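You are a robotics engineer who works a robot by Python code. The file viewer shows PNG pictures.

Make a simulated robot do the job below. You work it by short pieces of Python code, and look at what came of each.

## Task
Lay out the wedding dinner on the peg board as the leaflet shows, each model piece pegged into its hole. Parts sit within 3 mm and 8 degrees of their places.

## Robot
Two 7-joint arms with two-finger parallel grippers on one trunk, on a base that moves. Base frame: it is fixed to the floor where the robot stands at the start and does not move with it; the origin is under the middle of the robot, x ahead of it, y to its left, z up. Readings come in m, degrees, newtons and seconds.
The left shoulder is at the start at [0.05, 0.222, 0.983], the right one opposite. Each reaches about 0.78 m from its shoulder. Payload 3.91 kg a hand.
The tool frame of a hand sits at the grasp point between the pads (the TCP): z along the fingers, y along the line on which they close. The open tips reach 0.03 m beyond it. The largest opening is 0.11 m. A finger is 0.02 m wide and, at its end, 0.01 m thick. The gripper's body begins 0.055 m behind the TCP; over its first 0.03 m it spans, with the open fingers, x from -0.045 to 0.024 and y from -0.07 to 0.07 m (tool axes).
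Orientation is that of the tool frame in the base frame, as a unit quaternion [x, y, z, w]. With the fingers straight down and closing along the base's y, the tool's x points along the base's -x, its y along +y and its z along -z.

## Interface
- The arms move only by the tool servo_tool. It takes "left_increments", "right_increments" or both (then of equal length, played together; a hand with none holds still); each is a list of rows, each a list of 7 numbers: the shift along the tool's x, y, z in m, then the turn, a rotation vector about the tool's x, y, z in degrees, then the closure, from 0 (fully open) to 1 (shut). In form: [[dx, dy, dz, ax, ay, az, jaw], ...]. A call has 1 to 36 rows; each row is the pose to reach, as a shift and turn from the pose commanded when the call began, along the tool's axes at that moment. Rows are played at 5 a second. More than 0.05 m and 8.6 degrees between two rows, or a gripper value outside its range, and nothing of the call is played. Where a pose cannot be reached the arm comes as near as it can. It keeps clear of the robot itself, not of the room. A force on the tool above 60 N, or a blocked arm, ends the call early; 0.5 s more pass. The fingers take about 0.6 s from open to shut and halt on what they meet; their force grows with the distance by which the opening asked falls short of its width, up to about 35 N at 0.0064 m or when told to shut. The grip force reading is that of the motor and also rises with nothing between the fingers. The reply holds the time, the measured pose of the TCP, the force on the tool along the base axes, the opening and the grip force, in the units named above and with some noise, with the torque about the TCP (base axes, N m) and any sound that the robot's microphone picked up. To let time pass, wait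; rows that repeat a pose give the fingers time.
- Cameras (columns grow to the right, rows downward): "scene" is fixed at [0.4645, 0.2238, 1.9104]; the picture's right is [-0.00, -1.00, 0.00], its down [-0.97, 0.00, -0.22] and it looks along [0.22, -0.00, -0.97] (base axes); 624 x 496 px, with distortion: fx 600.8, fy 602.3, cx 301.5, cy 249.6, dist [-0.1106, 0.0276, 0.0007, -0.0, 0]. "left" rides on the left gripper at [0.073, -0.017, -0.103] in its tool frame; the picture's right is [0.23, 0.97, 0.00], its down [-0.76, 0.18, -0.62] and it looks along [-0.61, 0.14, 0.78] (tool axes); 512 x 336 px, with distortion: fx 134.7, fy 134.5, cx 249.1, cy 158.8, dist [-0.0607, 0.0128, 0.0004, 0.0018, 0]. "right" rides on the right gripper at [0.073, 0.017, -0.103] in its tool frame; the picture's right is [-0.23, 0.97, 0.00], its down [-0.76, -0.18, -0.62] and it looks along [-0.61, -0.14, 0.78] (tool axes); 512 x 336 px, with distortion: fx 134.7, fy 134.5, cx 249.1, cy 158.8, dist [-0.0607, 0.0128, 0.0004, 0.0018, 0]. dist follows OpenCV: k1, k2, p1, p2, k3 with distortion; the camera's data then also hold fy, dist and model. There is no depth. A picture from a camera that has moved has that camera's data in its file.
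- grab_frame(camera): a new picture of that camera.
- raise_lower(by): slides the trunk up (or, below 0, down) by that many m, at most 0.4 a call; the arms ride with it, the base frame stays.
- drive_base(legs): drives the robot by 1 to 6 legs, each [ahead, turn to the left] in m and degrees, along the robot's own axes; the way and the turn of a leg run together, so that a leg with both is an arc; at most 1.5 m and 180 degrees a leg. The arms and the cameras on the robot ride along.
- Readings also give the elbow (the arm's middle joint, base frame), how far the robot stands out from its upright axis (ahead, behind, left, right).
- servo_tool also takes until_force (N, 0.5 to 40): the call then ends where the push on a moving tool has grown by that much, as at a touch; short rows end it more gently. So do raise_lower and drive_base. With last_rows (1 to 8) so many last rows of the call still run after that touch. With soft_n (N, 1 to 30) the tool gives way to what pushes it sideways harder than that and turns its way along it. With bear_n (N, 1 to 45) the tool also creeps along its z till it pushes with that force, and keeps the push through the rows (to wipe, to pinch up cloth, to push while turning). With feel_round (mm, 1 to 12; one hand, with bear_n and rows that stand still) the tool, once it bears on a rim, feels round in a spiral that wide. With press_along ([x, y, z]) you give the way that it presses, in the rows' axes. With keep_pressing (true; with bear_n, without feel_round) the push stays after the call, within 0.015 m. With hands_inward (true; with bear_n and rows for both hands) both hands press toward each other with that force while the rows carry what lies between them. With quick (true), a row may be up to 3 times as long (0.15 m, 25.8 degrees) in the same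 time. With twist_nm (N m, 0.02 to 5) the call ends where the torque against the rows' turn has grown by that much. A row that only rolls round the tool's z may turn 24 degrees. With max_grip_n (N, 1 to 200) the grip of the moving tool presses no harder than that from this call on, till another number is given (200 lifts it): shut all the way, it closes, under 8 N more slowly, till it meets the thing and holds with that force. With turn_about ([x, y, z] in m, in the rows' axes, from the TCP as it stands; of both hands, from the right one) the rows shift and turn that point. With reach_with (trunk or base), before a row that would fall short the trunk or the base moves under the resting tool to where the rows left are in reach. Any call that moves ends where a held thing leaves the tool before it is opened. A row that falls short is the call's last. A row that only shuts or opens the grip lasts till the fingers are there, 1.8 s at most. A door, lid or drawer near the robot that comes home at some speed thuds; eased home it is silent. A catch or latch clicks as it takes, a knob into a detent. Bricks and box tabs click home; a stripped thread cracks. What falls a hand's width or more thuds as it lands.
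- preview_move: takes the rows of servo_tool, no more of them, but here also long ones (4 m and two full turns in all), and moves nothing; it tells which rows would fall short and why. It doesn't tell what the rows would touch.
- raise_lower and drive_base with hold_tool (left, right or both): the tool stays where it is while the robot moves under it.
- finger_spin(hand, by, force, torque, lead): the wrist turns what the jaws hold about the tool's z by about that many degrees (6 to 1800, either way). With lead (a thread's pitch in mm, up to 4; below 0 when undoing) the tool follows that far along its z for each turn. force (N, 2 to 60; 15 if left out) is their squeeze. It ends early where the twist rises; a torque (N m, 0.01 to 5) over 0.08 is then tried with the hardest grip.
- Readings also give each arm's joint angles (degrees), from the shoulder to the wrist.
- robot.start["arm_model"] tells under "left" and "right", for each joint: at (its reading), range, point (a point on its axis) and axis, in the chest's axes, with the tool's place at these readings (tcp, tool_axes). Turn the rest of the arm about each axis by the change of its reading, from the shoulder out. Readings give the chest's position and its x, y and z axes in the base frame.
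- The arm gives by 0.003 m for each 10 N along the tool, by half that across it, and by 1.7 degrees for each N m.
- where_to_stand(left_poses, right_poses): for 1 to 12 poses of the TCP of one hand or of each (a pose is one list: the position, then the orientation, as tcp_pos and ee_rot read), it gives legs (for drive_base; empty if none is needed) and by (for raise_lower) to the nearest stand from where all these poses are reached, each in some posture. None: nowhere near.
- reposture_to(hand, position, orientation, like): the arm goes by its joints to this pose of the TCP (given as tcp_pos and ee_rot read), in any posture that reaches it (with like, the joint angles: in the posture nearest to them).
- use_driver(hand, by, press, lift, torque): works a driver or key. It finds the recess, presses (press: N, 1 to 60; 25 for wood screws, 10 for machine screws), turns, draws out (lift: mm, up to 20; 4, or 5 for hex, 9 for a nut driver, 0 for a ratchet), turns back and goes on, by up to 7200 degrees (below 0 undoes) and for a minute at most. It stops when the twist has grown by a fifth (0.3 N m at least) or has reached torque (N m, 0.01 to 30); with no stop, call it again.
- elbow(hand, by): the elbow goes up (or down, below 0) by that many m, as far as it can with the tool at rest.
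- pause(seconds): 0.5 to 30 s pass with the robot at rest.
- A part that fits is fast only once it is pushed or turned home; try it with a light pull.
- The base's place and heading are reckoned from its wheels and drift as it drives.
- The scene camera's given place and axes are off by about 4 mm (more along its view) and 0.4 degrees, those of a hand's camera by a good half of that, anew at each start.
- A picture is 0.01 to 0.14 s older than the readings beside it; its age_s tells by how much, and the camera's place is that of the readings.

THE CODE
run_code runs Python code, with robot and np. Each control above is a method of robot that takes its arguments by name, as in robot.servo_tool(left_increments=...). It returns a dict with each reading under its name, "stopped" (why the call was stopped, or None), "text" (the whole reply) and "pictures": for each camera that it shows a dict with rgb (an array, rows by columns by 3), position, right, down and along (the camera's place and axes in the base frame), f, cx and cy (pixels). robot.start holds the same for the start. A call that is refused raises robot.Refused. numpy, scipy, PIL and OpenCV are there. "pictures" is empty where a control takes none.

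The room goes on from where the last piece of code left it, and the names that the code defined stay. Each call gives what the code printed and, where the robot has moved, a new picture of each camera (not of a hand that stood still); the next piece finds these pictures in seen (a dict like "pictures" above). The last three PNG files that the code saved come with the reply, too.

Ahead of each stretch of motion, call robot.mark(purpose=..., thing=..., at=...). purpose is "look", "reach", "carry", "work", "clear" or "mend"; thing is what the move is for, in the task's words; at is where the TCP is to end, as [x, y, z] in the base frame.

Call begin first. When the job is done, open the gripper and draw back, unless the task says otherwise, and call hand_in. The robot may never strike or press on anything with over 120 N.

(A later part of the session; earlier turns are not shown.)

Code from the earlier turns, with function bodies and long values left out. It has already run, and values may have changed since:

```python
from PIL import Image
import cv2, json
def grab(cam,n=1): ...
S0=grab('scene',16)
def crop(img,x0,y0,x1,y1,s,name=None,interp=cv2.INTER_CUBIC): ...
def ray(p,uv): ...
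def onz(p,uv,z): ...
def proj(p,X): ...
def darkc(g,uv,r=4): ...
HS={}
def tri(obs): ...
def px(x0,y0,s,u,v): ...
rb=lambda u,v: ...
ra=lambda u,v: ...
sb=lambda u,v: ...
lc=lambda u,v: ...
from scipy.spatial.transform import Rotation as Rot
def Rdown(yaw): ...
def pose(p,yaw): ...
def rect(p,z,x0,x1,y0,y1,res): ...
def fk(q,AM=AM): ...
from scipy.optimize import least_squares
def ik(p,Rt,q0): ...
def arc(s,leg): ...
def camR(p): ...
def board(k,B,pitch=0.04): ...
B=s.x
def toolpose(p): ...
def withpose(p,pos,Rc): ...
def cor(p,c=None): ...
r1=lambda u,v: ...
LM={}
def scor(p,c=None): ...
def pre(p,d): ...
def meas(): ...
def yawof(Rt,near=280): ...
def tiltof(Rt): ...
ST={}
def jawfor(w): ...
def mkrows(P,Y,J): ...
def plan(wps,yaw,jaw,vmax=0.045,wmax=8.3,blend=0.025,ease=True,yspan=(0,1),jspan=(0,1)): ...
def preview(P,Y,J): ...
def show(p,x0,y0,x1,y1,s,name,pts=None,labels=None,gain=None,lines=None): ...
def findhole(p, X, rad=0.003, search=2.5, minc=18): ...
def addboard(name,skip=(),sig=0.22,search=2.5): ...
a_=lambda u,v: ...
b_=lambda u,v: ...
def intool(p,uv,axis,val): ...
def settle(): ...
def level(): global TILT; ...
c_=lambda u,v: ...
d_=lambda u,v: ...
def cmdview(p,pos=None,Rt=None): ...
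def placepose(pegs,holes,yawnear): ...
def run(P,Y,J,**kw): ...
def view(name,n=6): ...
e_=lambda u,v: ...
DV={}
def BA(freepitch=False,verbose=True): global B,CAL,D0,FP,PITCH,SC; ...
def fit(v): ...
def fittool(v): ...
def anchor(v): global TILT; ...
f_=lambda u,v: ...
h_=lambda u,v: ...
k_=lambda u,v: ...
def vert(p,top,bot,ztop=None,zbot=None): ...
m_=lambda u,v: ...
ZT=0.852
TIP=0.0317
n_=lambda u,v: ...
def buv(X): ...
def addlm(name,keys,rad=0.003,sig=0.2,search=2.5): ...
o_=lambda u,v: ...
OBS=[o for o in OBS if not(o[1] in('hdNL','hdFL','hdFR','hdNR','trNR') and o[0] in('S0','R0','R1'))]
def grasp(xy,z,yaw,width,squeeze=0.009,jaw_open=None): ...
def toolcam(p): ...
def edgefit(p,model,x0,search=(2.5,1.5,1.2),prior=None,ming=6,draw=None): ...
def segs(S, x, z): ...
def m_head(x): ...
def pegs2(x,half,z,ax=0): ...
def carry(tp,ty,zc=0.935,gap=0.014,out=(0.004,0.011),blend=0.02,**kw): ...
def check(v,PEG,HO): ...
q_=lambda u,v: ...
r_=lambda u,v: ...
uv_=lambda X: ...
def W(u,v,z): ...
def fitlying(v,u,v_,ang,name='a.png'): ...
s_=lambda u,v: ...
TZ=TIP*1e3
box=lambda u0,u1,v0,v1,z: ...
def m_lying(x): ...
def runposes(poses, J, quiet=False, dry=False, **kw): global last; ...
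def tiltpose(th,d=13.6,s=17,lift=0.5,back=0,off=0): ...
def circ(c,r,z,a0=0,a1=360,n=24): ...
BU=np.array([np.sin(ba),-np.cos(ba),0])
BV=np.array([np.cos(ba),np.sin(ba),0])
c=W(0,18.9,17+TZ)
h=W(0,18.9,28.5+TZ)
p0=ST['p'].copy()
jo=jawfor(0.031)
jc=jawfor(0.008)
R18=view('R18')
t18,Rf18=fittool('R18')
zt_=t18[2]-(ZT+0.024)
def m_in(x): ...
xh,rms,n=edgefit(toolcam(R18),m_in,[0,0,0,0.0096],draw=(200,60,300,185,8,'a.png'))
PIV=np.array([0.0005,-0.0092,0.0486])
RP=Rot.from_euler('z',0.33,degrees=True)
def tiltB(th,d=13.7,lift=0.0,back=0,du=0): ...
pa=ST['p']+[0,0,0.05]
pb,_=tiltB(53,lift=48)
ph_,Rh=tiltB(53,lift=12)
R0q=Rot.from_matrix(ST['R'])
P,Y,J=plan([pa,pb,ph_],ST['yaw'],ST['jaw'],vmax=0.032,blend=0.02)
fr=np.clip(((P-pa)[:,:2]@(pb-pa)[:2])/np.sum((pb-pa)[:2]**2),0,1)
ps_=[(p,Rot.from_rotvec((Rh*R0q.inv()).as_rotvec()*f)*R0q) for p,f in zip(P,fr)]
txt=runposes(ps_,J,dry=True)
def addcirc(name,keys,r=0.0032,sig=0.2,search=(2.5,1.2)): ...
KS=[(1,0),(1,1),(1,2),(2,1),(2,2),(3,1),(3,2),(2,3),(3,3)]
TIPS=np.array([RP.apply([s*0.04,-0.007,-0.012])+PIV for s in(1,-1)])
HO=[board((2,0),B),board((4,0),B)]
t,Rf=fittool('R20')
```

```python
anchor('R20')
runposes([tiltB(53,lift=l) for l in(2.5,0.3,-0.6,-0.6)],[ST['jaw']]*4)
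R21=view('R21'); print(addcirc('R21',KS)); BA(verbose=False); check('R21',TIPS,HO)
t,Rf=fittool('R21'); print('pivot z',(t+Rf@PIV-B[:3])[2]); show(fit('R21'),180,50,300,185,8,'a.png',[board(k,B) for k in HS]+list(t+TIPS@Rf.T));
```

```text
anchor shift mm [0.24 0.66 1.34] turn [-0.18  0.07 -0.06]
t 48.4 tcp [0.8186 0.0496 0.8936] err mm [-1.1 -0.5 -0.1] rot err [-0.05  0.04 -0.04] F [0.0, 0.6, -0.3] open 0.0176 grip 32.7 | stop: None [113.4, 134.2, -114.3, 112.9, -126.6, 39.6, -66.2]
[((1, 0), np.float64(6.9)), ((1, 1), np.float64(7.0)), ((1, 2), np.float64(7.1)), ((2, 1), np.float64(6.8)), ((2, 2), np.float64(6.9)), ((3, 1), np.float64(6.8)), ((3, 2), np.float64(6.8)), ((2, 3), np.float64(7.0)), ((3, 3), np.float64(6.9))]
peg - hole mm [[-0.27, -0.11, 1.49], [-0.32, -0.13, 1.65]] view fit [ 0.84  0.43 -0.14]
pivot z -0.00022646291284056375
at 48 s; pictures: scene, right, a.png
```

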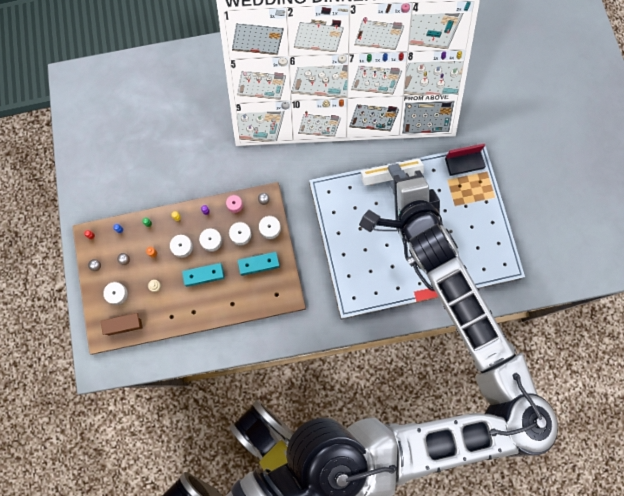

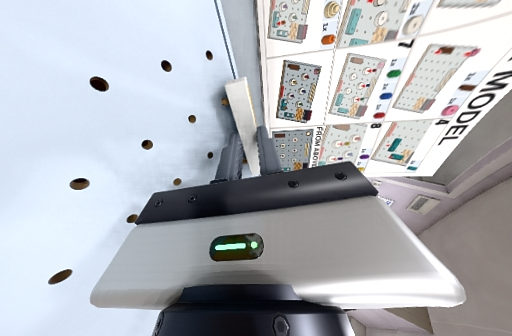

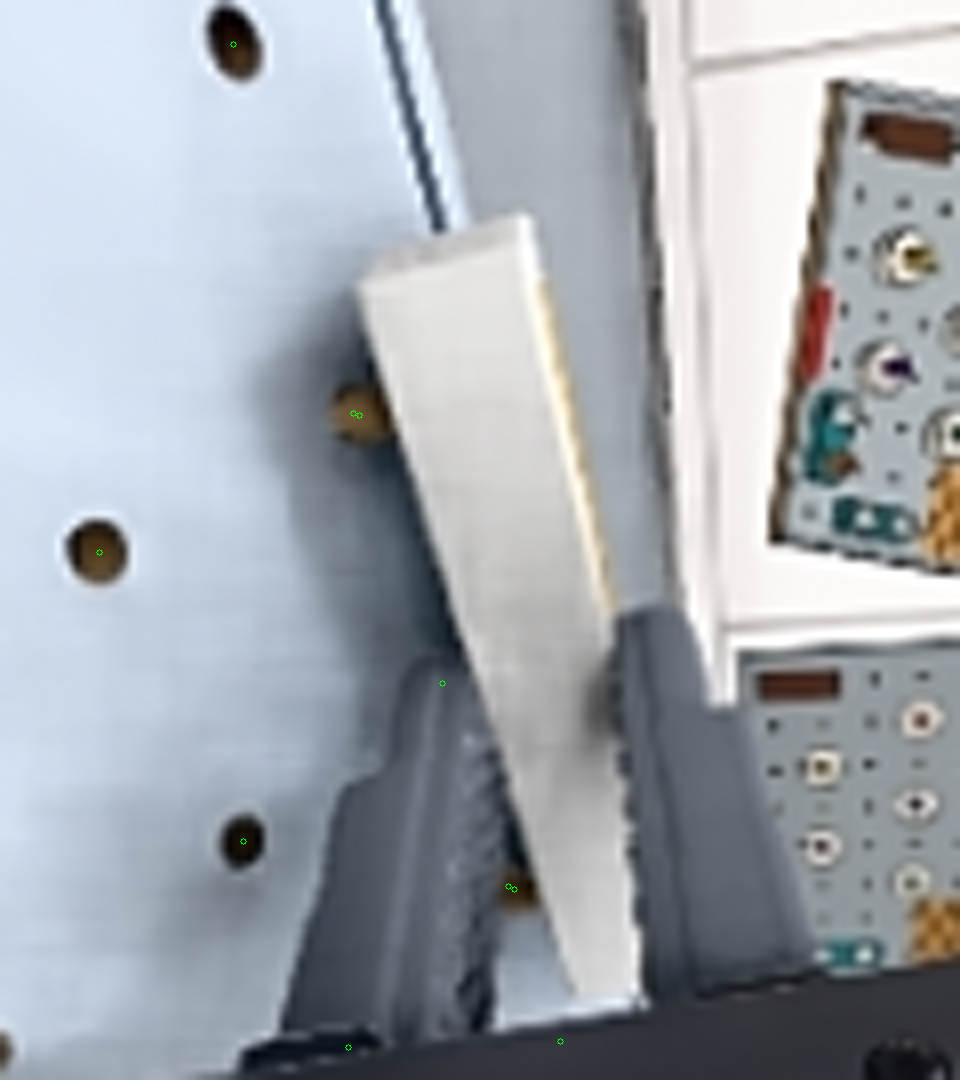

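```python
robot.mark(purpose='mend',thing='head table (let it settle upright in its holes)',at=tiltB(53,back=24)[0].tolist())
jo=jawfor(0.024)
runposes([tiltB(53,lift=-0.6),tiltB(53,lift=-0.4),tiltB(53,lift=-0.4,back=3),tiltB(53,lift=-0.4,back=7),tiltB(53,lift=-0.4,back=13),tiltB(53,lift=0,back=24)],[jo]*6)
R22=view('R22'); print(addcirc('R22',KS)); BA(verbose=False)
def bbox(k,hu,hv,z):
    c=board(k,B)+[0,0,z]; return [c+BU*a*hu+BV*b*hv for a,b in[(-1,-1),(1,-1),(1,1),(-1,1),(-1,-1)]]
show(fit('R22'),180,50,300,185,8,'a.png',[board(k,B) for k in HS],lines=[bbox((3,0),0.056,0.012,0),bbox((3,0),0.056,0.012,0.0185)])
S2=grab('scene',4); show(scor(S2),345,135,505,205,9,'b.png',lines=[bbox((3,0),0.056,0.012,0.0185)]);
```

```text
t 50.3 tcp [0.8006 0.0459 0.9093] err mm [-0.4 -0.5  0.9] rot err [-0.08  0.03 -0.1 ] F [1.0, 0.9, 0.0] open 0.024 grip 0.0 | stop: None [110.3, 137.6, -110.1, 117.3, -124.4, 41.2, -67.1]
[((1, 0), np.float64(6.7)), ((1, 1), np.float64(6.9)), ((1, 2), np.float64(7.0)), ((2, 1), np.float64(6.7)), ((2, 2), np.float64(6.9)), ((3, 1), np.float64(6.6)), ((3, 2), np.float64(6.6)), ((2, 3), np.float64(7.0)), ((3, 3), np.float64(6.9))]
at 50 s; pictures: scene, right, a.png, b.png
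```

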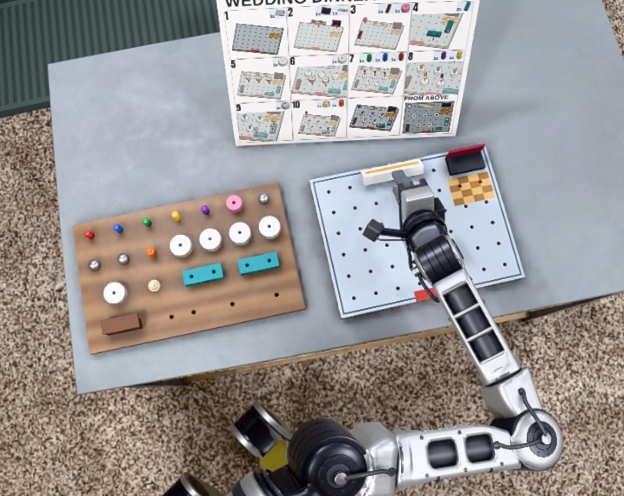

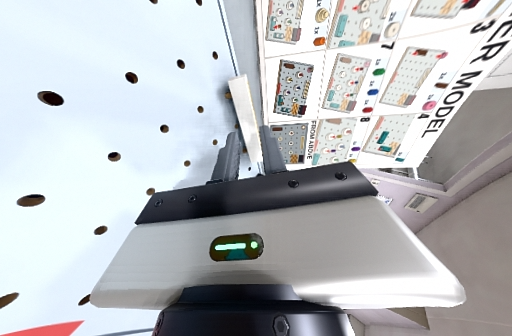

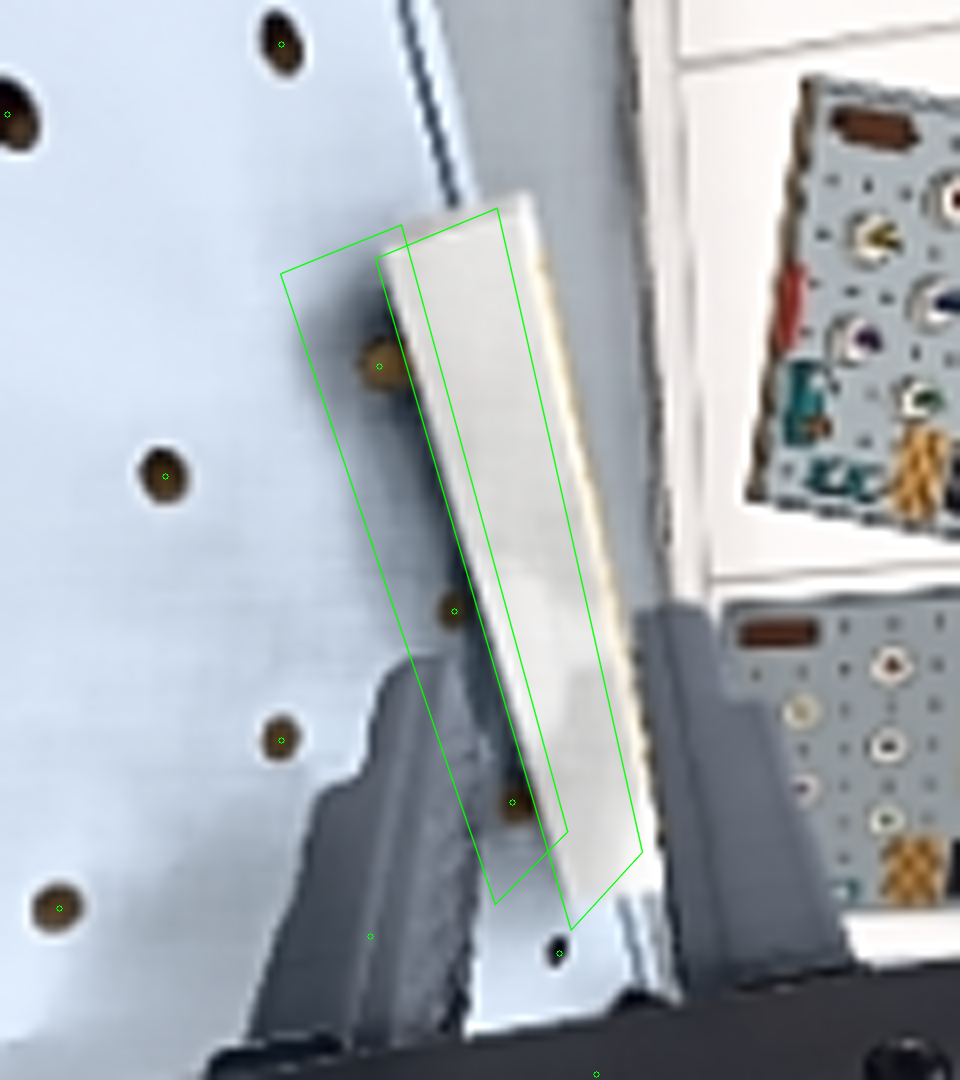

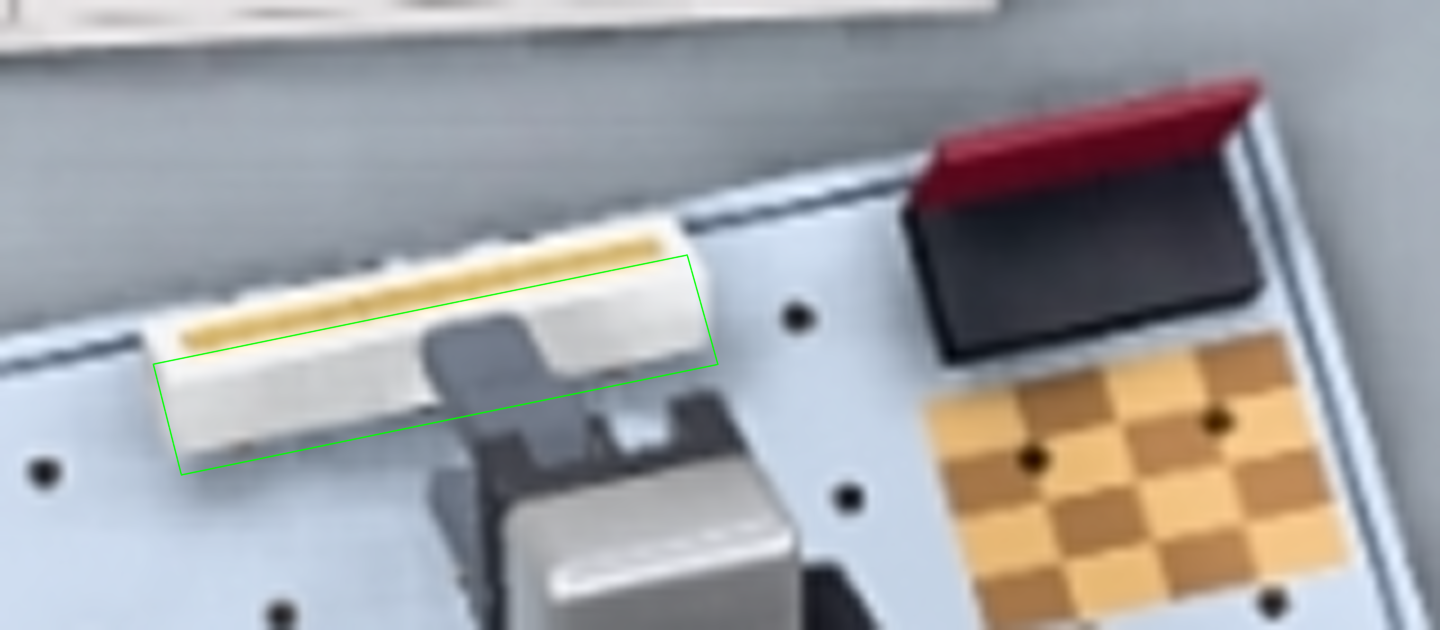

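```python
t_=lambda u,v:px(180,50,8,u,v)
def lean_pts(x):
    th,d,du=x[:3]; Rq=Rot.from_rotvec(BU*np.radians(th)); piv=board((3,0),B)+BV*d/1e3+BU*du/1e3
    f=lambda u,s,l:piv+Rq.apply(BU*u/1e3+BV*l/1e3+[0,0,s/1e3]); return [f(-56,24,0),f(-56,24,19),f(56,24,0)]
so=least_squares(lambda x:np.r_[(proj(fit('R22'),lean_pts(x))-[t_(378,250),t_(518,208),t_(571,928)]).ravel()],[56,13.7,0]); print(so.x,so.fun.round(1))
anchor('R22'); c=board((3,0),B); Rv=Rdown(270+B[3]); R0q=Rot.from_matrix(ST['R']); p0=ST['p'].copy()
robot.mark(purpose='mend',thing='head table (stand it up in its holes)',at=(c+[0,0,TIP+0.005]).tolist())
top=c+[0,0,TIP+0.044]; fr=np.array([0.07,0.21,0.36,0.51,0.66,0.8,0.92,1.0])
ps_=[(np.r_[(p0+(top-p0)*f)[:2],p0[2]+(top-p0)[2]*min(1,f*2.2)],Rot.from_rotvec((Rv*R0q.inv()).as_rotvec()*f)*R0q) for f in fr]
J=[jawfor(0.024+0.038*np.clip((f-0.3)/0.6,0,1)) for f in fr]
ps_+=[(c+[0,0,TIP+z],Rv) for z in(0.028,0.013,0.007)]; J+=[jawfor(0.062)]*3
txt=runposes(ps_,J,dry=True); print(txt)
if 'every row' in txt:
    runposes(ps_,J)
    R23=view('R23'); print(addboard('R23',skip=[(6,0),(7,0),(2,0),(3,0),(4,0)])); BA(verbose=False)
    t,Rf=fittool('R23'); print((buv(t)-[3,0,0])*[40,-40,1])
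    show(fit('R23'),150,20,350,190,7,'a.png',[board(k,B) for k in HS]+lean_pts(so.x));
```

```text
[36.62757815  1.84337026 -0.86923161] [-0.4  0.1  0.5 -0.2  0.1  0.1]
anchor shift mm [-0.8  -0.16  0.61] turn [-0.11  0.09 -0.06]
every row is in reach
t 52.9 tcp [0.8391 0.0559 0.8963] err mm [0.2 1.6 0.1] rot err [ 0.17 -0.17  0.26] F [0.5, 0.4, -0.4] open 0.0621 grip 0.1 | stop: None [94.7, 97.8, -96.5, 75.6, -90.0, 88.0, -79.7]
19
[[-1.18813402  1.19221009 39.20534026]]
at 53 s; pictures: scene, right, a.png
```

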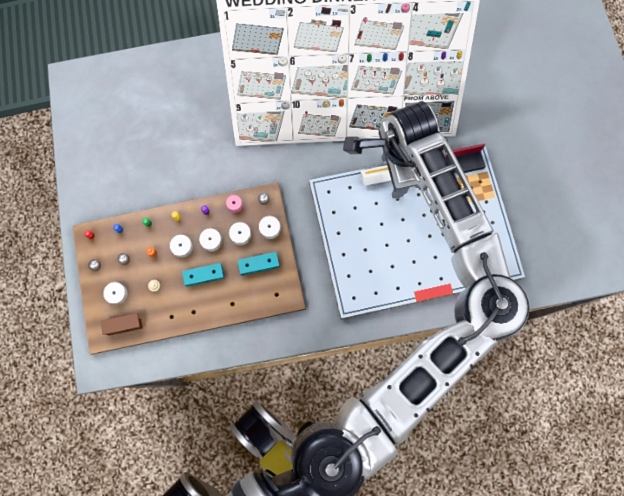

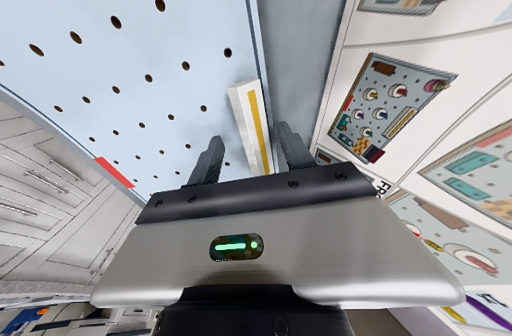

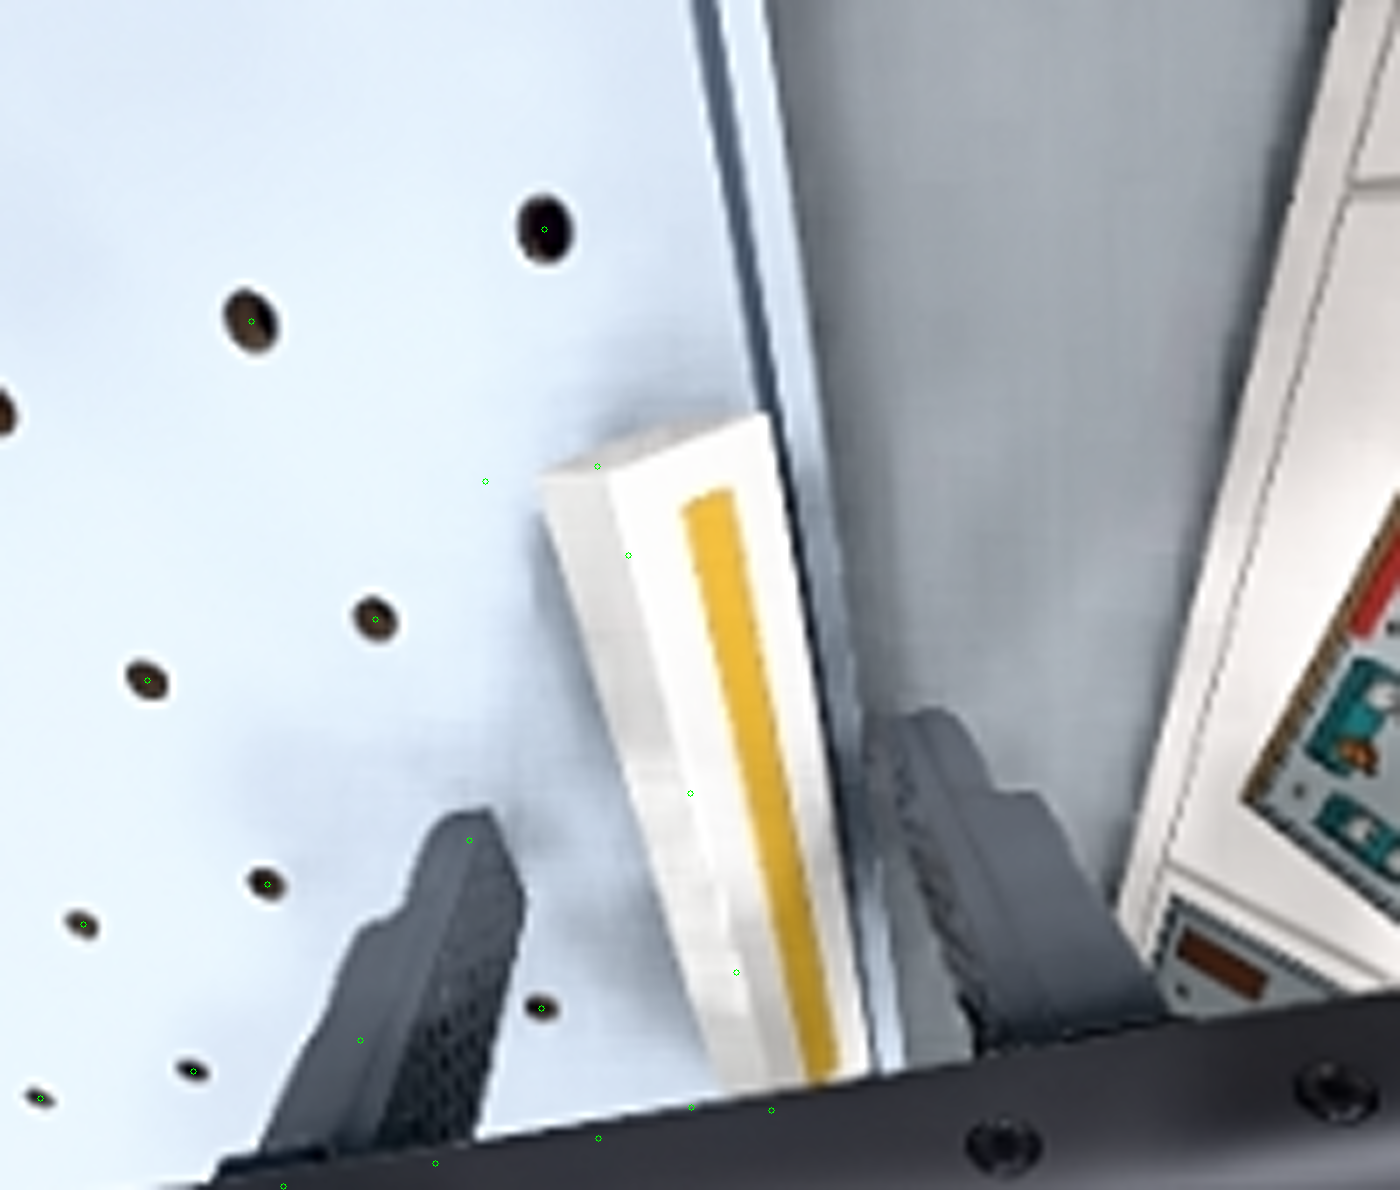

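```python
BA()
u_=lambda u,v:px(150,20,7,u,v)
def lp(x,L):
    th,d,du,lz=x; Rq=Rot.from_rotvec(BU*np.radians(th)); piv=board((3,0),B)+BV*d/1e3+BU*du/1e3+[0,0,lz/1e3]
    return [piv+Rq.apply(BU*u/1e3+BV*l/1e3+[0,0,s/1e3]) for u,s,l in L]
so=least_squares(lambda x:np.r_[(proj(fit('R22'),lp(x,[(-56,24,0),(-56,24,19),(56,24,0)]))-[t_(378,250),t_(518,208),t_(571,928)]).ravel(),(proj(fit('R23'),lp(x,[(-56,24,0),(-56,24,19),(-56,0,19)]))-[u_(537,478),u_(606,474),u_(768,411)]).ravel()],[56,13.7,0,0]); print(so.x,so.fun.round(1))
for k in ('tA_L','tA_R','w1','w2','w3','w4','pink','trNR','stBL','stBR','hdB','barB'): print(k,LM[k].round(4))
```

```text
CAL mm [-0.63 -0.53 -2.4 ] deg [-0.26  -0.14   0.025] +- [0.22 0.2  0.39] [0.04 0.04 0.05] FP [ 9.3 27.7  0.3  0.   0.6]
B [ 0.7446  0.0152  0.8576 11.2472] +- [0.0002 0.0002 0.0004 0.0478] pitch 0.03999
{'S0': 0.25, 'R0': 0.21, 'R1': 0.45, 'R2': 0.17, 'R3': 0.38, 'R4': 0.45, 'R5': 0.26, 'R6': 0.09, 'R7': 0.07, 'R8': 0.19, 'R9': 0.24, 'R10': 0.21, 'R11': 0.37, 'R12': 0.1, 'R13': 0.03, 'R14': 0.07, 'R15': 0.05, 'R16': 0.1, 'R17': 0.03, 'R18': 0.04, 'R19': 0.11, 'R20': 0.1, 'R21': 0.1, 'R22': 0.11, 'R23': 0.07, 'fing': 0.4}
R16 [ 1.12 -0.16 -0.47] [ 0.02 -0.05 -0.05]
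R17 [-0.86 -0.27 -0.48] [-0.01  0.17 -0.05]
R18 [-0.11 -0.51 -0.47] [-0.05  0.08 -0.02]
R19 [-0.19  0.86  0.02] [ 0.05 -0.02 -0.08]
R20 [-0.2  -0.37 -1.11] [-0.04  0.01 -0.  ]
R21 [ 0.97  0.46 -0.1 ] [-0.03 -0.1  -0.01]
R22 [-0.41  0.37 -0.3 ] [-0.02  0.05  0.02]
R23 [ 0.61 -0.26  0.52] [-0.    0.07  0.09]
[53.02013179 11.28248966  0.24851737  0.37023629] [-0.   0.5  0.8  0.9 -0.3 -2.1 -1.2 -0.6  0.2  0.   0.2  0.2]
tA_L [0.6602 0.4179 0.873 ]
tA_R [0.6679 0.3786 0.873 ]
w1 [0.7174 0.4393 0.8725]
w2 [0.7276 0.3863 0.8731]
w3 [0.7379 0.3333 0.8732]
w4 [0.7484 0.2804 0.8729]
pink [0.7938 0.3444 0.8733]
trNR [0.6034 0.2186 0.8526]
stBL [0.5715 0.4653 0.8547]
stBR [0.5852 0.3995 0.8545]
hdB [0.5964 0.361  0.8578]
barB [0.5713 0.5062 0.8569]
at 53 s; pictures: none, as the robot has not moved
```

```python
ZT=0.8538; TIP=0.030
def m_lean(x,L):
    P=[];T=[]
    for a,b,n in L:
        A,Bb=lp(x[:4],[a,b]); P.append(np.linspace(A,Bb,n)); T.append(np.tile((Bb-A)/np.linalg.norm(Bb-A),(n,1)))
    return np.vstack(P),np.vstack(T)
def L23(x):
    h=x[4]; return [((-52,24,0),(10,24,0),15),((-52,24,h),(-10,24,h),12),((-52,0,h),(20,0,h),18),((-56,3,h),(-56,21,h),6),((-44,8,h),(20,8,h),15),((-44,16,h),(20,16,h),15)]
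x23,rms,n=edgefit(fit('R23'),lambda x:m_lean(x,L23(x)),[55,12.5,0,0,19],search=(3,2,1.2),prior=[20,5,3,0.3,0.4],ming=2.5,draw=(210,70,290,180,10,'a.png')); print(x23.round(2),rms,n)
def L22(x):
    h=x[4]; return [((-52,24,0),(50,24,0),25),((-56,24,3),(-56,24,16),5),((-54,0,h),(-5,0,h),10)]
x22,rms,n=edgefit(fit('R22'),lambda x:m_lean(x,L22(x)),x23,search=(3,2,1.2),prior=[1,5,3,0.3,0.4],ming=2.5,draw=(210,65,290,175,10,'b.png')); print(x22.round(2),rms,n)
pts=lp(x23[:4],[(-40,12,-10),(-40,15,-10),(-40,9,-10),(-40,12,0)])
print((buv(pts)-[2,0,0])*[40,-40,1])
show(fit('R22'),215,85,245,108,30,'c.png',pts,lines=[circ(board((2,0),B),0.0035,B[2],n=25,a1=359.9)[0]],gain=0.6);
```

```text
[ 5.333e+01  1.189e+01  8.000e-02 -1.000e-02  1.838e+01] 0.3193219535606354 81
[ 5.343e+01  1.237e+01 -4.000e-02 -0.000e+00  1.847e+01] 0.12600785286665528 40
[[ 0.07307632 -3.68365253 -0.86854261]
 [ 0.07175189 -6.08998999  0.9229758 ]
 [ 0.07440074 -1.27731506 -2.66006103]
 [ 0.0763631   2.28807462  7.1525835 ]]
at 53 s; pictures: a.png, b.png, c.png
```

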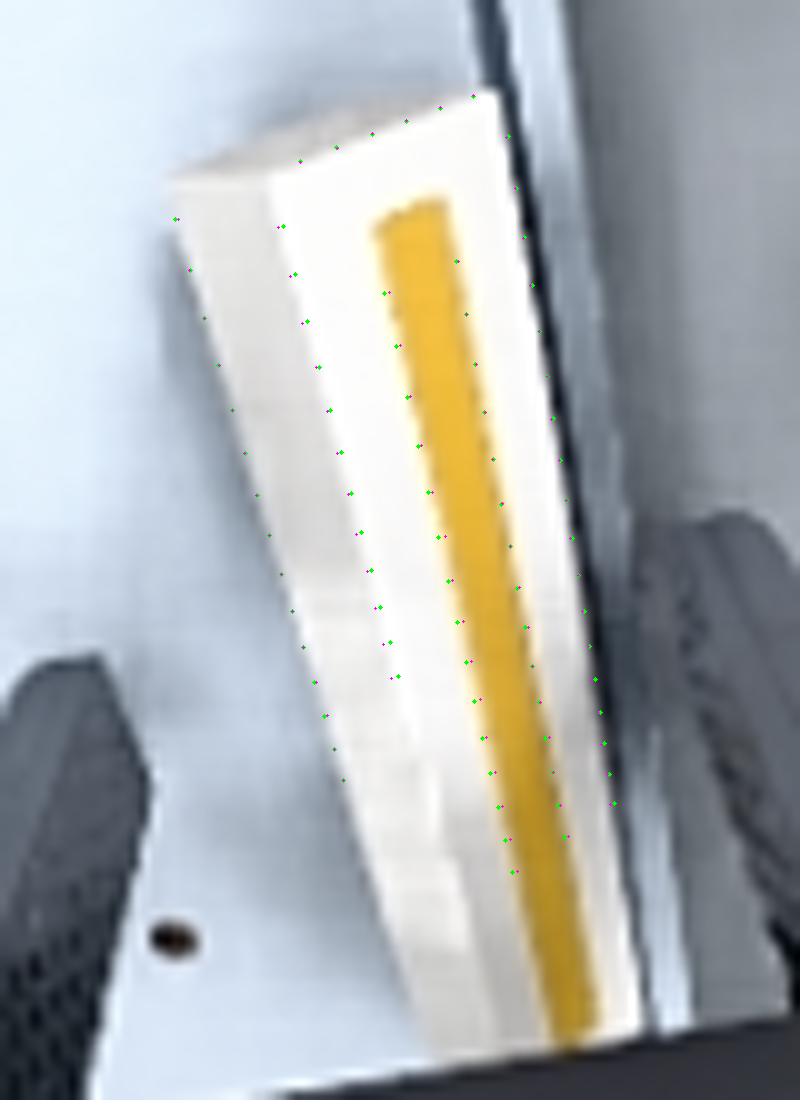

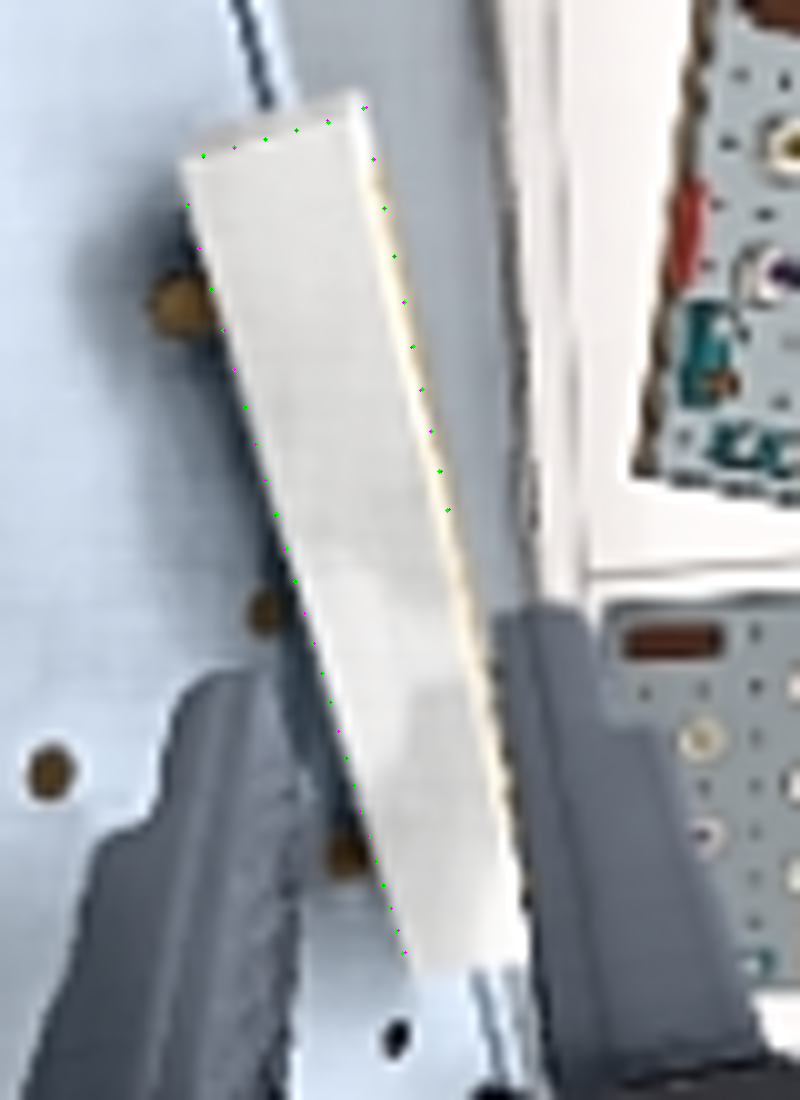

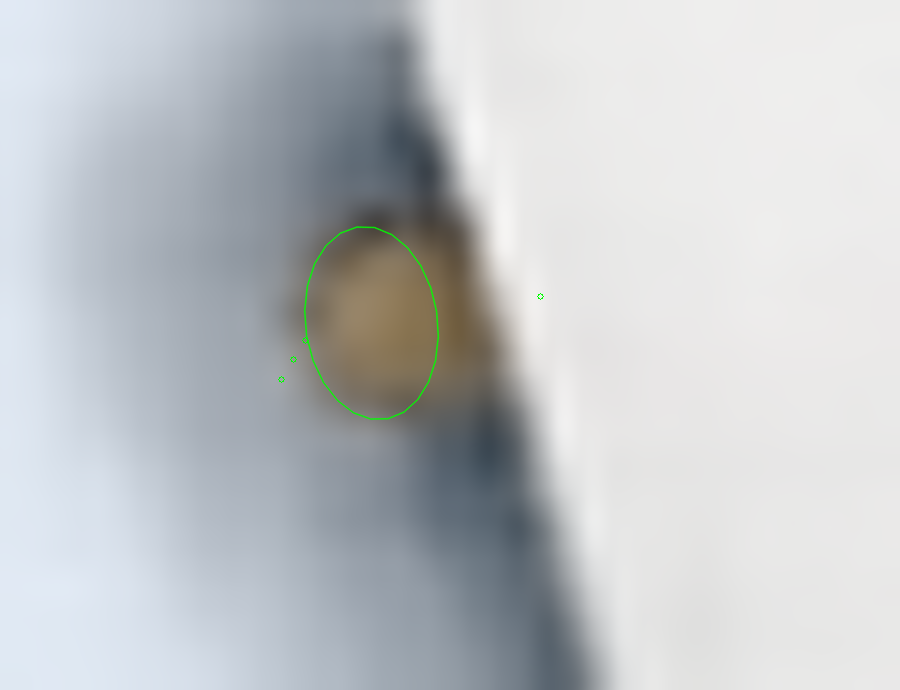

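```python
anchor('R23'); c=board((3,0),B)+BV*0.0005; yw=270+B[3]
seq=[(0.005,0.054),(0.004,0.049),(0.005,0.045),(0.007,0.041),(0.009,0.037),(0.011,0.033),(0.012,0.029),(0.012,0.029)]
run([c+[0,0,TIP+z] for z,o in seq],[yw]*len(seq),[jawfor(o) for z,o in seq])
R24=view('R24'); print(addboard('R24',skip=[(6,0),(7,0),(2,0),(3,0),(4,0)])); BA(verbose=False)
t,Rf=fittool('R24'); print((buv(t)-[3,0,0])*[40,-40,1])
show(fit('R24'),190,50,310,185,8,'a.png',[board(k,B) for k in HS],lines=[bbox((3,0),0.056,0.012,0.0184)]);
```

```text
anchor shift mm [0.83 1.33 0.63] turn [ 0.17 -0.1   0.34]
t 54.6 tcp [0.8401 0.0531 0.8997] err mm [ 0.8 -1.2  0.1] yaw 281.22 tilt [-0.02  0.16] F [-0.2, 0.4, -0.8] T [-0.01, -0.03, 0.0] open 0.0295 grip 0.1 | stop: None
    ["right joints allow a turn about the tool's z of: [250.0, -90.0]"]
20
[[ 1.5378533   0.68653982 41.5363728 ]]
at 55 s; pictures: scene, right, a.png
```

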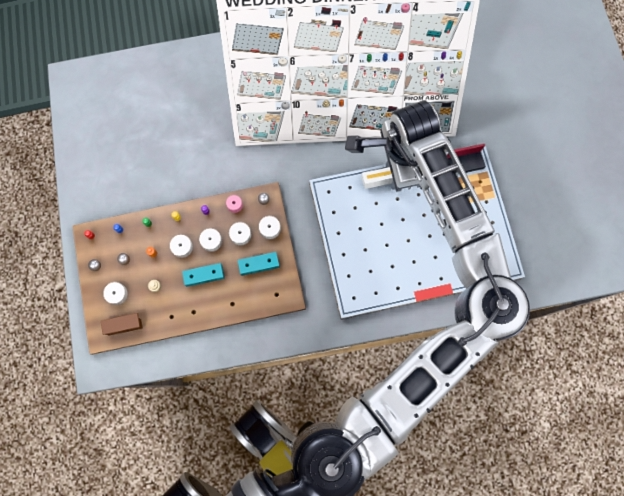

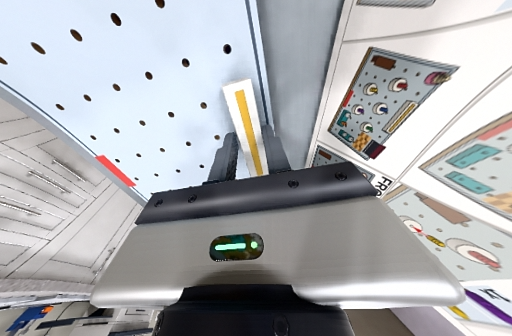

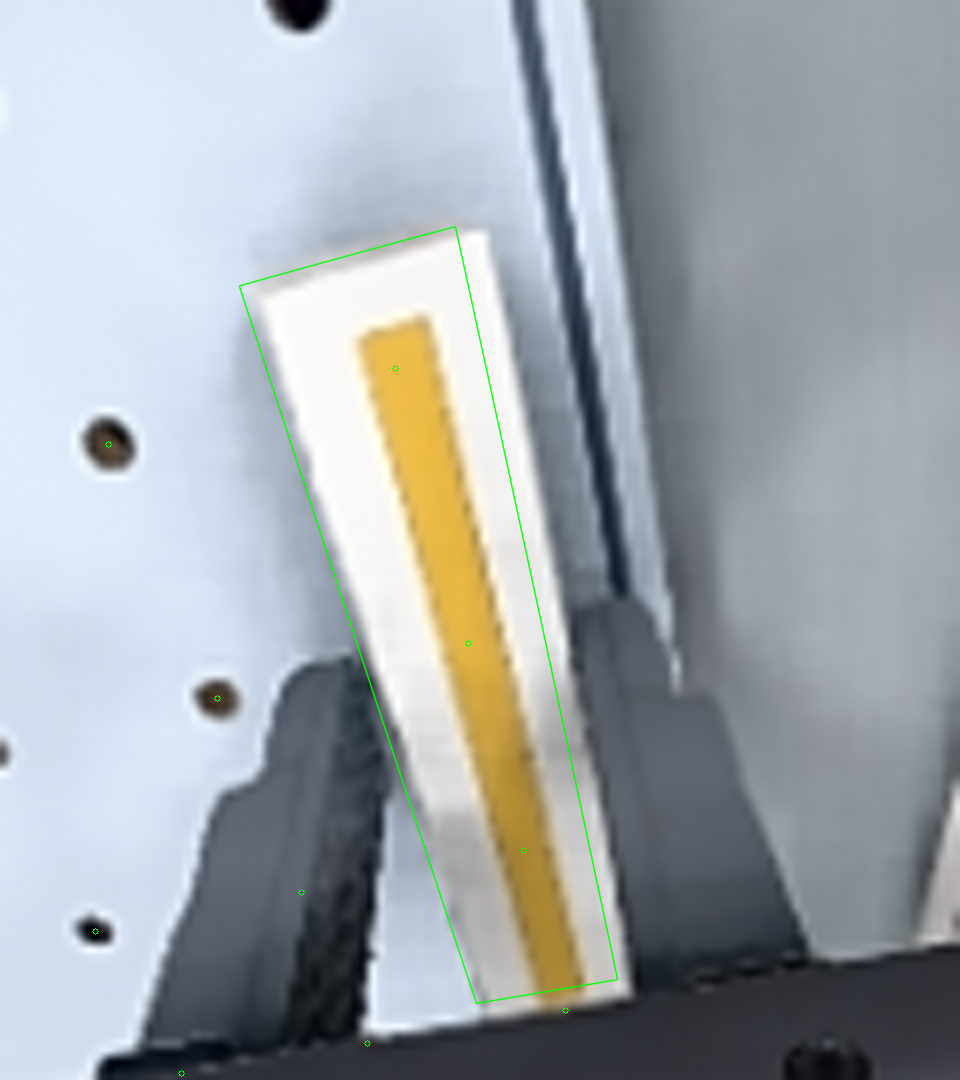

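```python
def L24(x):
    h=x[4]; return [((-52,24,h),(-12,24,h),12),((-52,0,h),(-12,0,h),12),((-56,3,h),(-56,21,h),6),((-44,8,h),(30,8,h),15),((-44,16,h),(30,16,h),15)]
x24,rms,n=edgefit(fit('R24'),lambda x:m_lean(x,L24(x)),[83,12.5,0,3,18.4],search=(3,2,1.2),prior=[20,5,0.5,5,0.1],ming=2.5); print(x24.round(2),rms,n)
anchor('R24'); c=board((3,0),B)+BV*0.0001+BU*0.001
seq=[(0.011,0.026),(0.009,0.0252),(0.007,0.0252),(0.007,0.0252)]
run([c+[0,0,TIP+z] for z,o in seq],[yw]*len(seq),[jawfor(o) for z,o in seq])
R25=view('R25'); print(addboard('R25',skip=[(6,0),(7,0),(2,0),(3,0),(4,0)])); BA(verbose=False)
t,Rf=fittool('R25'); print((buv(t)-[3,0,0])*[40,-40,1])
x25,rms,n=edgefit(fit('R25'),lambda x:m_lean(x,L24(x)),[90,12,0,0,18.4],search=(3,2,1.2),prior=[20,5,0.5,5,0.1],ming=2.5); print(x25.round(2),rms,n)
show(fit('R25'),190,50,310,185,8,'a.png',[board(k,B) for k in HS],lines=[bbox((3,0),0.056,0.012,0.0184)]);
```

```text
[71.06  9.25 -0.09  7.38 18.4 ] 0.16206660270389203 60
anchor shift mm [ 0.53 -1.42 -0.5 ] turn [ 0.16  0.   -0.07]
t 55.5 tcp [0.8377 0.0544 0.8931] err mm [-1.5  1.  -1.5] yaw 281.09 tilt [-0.05  0.17] F [0.9, -0.4, 0.6] T [-0.01, -0.02, 0.03] open 0.0254 grip 0.0 | stop: None
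    ["right joints allow a turn about the tool's z of: [250.0, -90.0]"]
20
[[ 0.34211188  0.03656576 36.1217081 ]]
[92.07 12.81 -0.19  1.   18.4 ] 0.1395912212819405 60
at 56 s; pictures: scene, right, a.png
```

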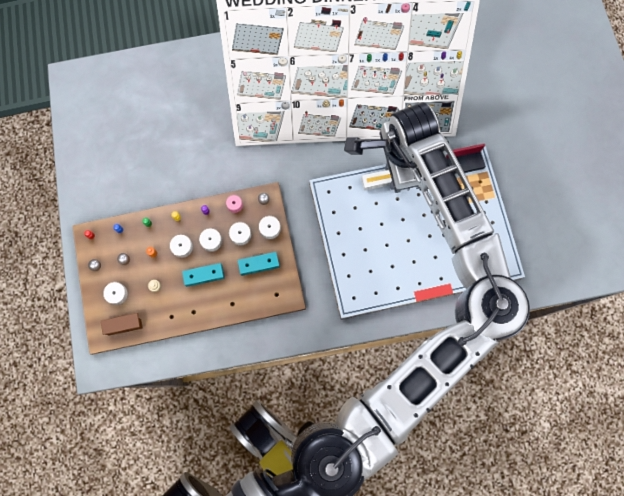

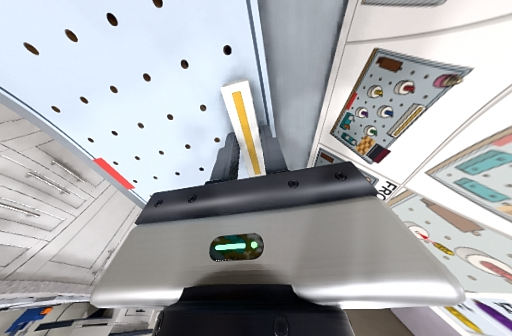

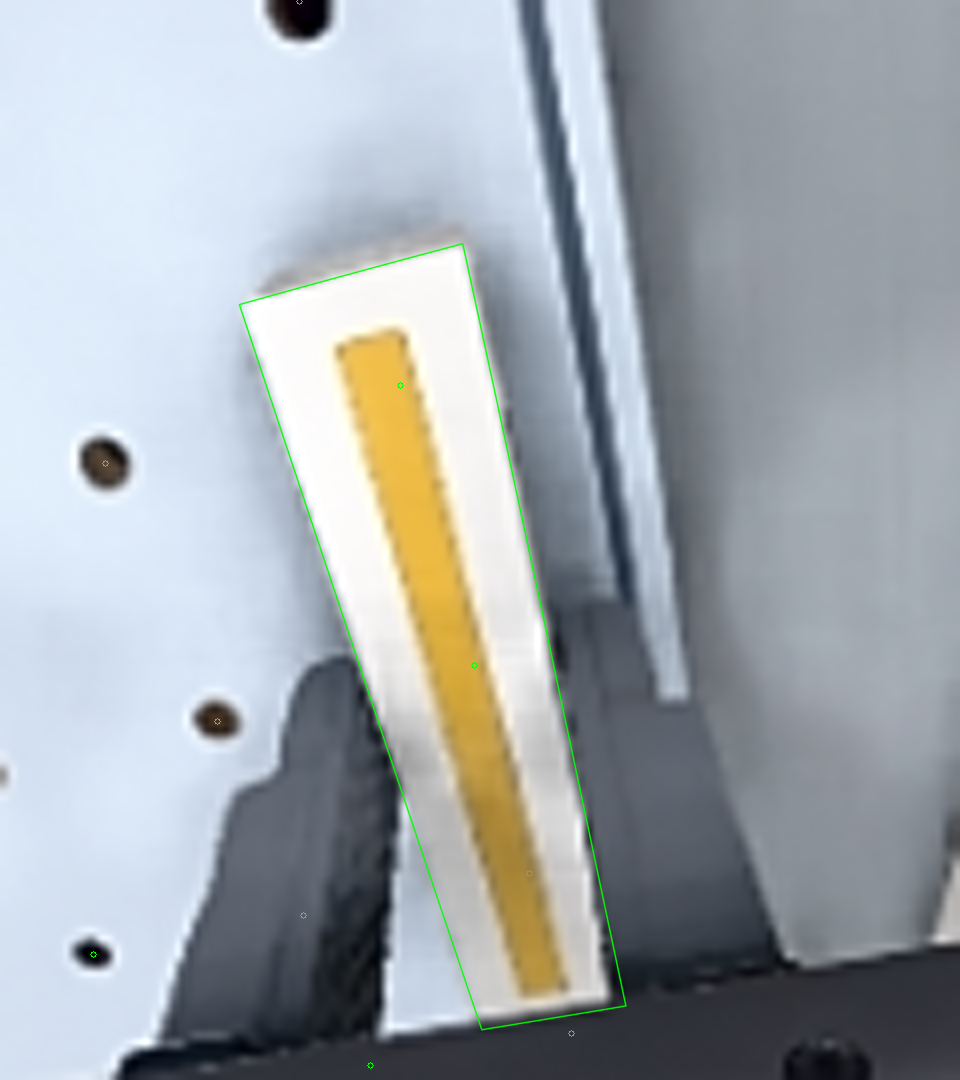

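```python
anchor('R25'); c=ST['p'].copy(); jc=jawfor(0.017)
robot.mark(purpose='work',thing='head table: press home',at=c.tolist())
run([c,c,c-[0,0,0.002],c-[0,0,0.003],c-[0,0,0.003]],[ST['yaw']]*5,[jc]*5); print(c)
# rectify the leaflet from several hand views
src=scor(S0)
def lfplane(x): return np.array([x[0],0.14,0.842]),np.array([np.sin(x[1]),-np.cos(x[1]),0]),np.array([np.cos(x[1])*np.sin(x[2]),np.sin(x[1])*np.sin(x[2]),np.cos(x[2])])
def onplane(p,uv,pl):
    o,a,b=pl; n=np.cross(a,b); d=ray(p,uv); t=((o-p['position'])@n)/(d@n); X=p['position']+d*t[:,None]; return np.c_[(X-o)@a,(X-o)@b]
pairs=[(px(398,92,20,145,228),e_(65,80)),(px(398,92,20,1128,182),e_(579,21)),(px(398,92,20,1022,795),e_(644,236)),(px(398,92,20,85,828),e_(320,270))]
so=least_squares(lambda x:np.ravel([onplane(src,a,lfplane(x))-onplane(fit('R6'),b,lfplane(x)) for a,b in pairs])*1e3,[0.93,0.05,0.6]); LP=lfplane(so.x); print(so.x,so.fun.round(1)); print([onplane(src,a,LP).round(3) for a,b in pairs])
def lrect(p,a0,a1,b0,b1,res=0.00015):
    A,Bb=np.meshgrid(np.arange(a0,a1,res),np.arange(b1,b0,-res)); X=LP[0]+A.reshape(-1,1)*LP[1]+Bb.reshape(-1,1)*LP[2]
    uv=proj(p,X).reshape(A.shape+(2,)).astype(np.float32)
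    return np.clip(cv2.remap(np.asarray(p['rgb'],np.float32),uv[...,0],uv[...,1],cv2.INTER_CUBIC),0,255).astype(np.uint8)
Image.fromarray(np.vstack([np.hstack([lrect(fit(v),0.10,0.215,0.0,0.09) for v in vs]) for vs in(('R6','R7'),('R11','R19'))])).save('a.png')
Image.fromarray(np.vstack([np.hstack([lrect(fit(v),0.0,0.11,0.0,0.09) for v in vs]) for vs in(('R23','R24'),('R25','R19'))])).save('b.png')
```

```text
anchor shift mm [-0.31  0.56 -0.73] turn [ 0.13  0.04 -0.08]
t 56.9 tcp [0.839  0.0544 0.8933] err mm [0.2 0.5 2.4] yaw 281.11 tilt [ 0.08 -0.04] F [0.9, -1.8, 5.5] T [0.21, 0.0, 0.02] open 0.0231 grip 34.0 | stop: None
    ["right joints allow a turn about the tool's z of: [250.0, -90.0]"]
[0.83882015 0.05392305 0.89381964]
[0.91845118 0.02703119 0.53752217] [-0.1 -0.4  0.2  0.5  0.5 -0.6 -0.3  0.7]
[array([[0.111, 0.082]]), array([[0.201, 0.084]]), array([[0.201, 0.016]]), array([[0.111, 0.016]])]
at 57 s; pictures: scene, a.png, b.png
```

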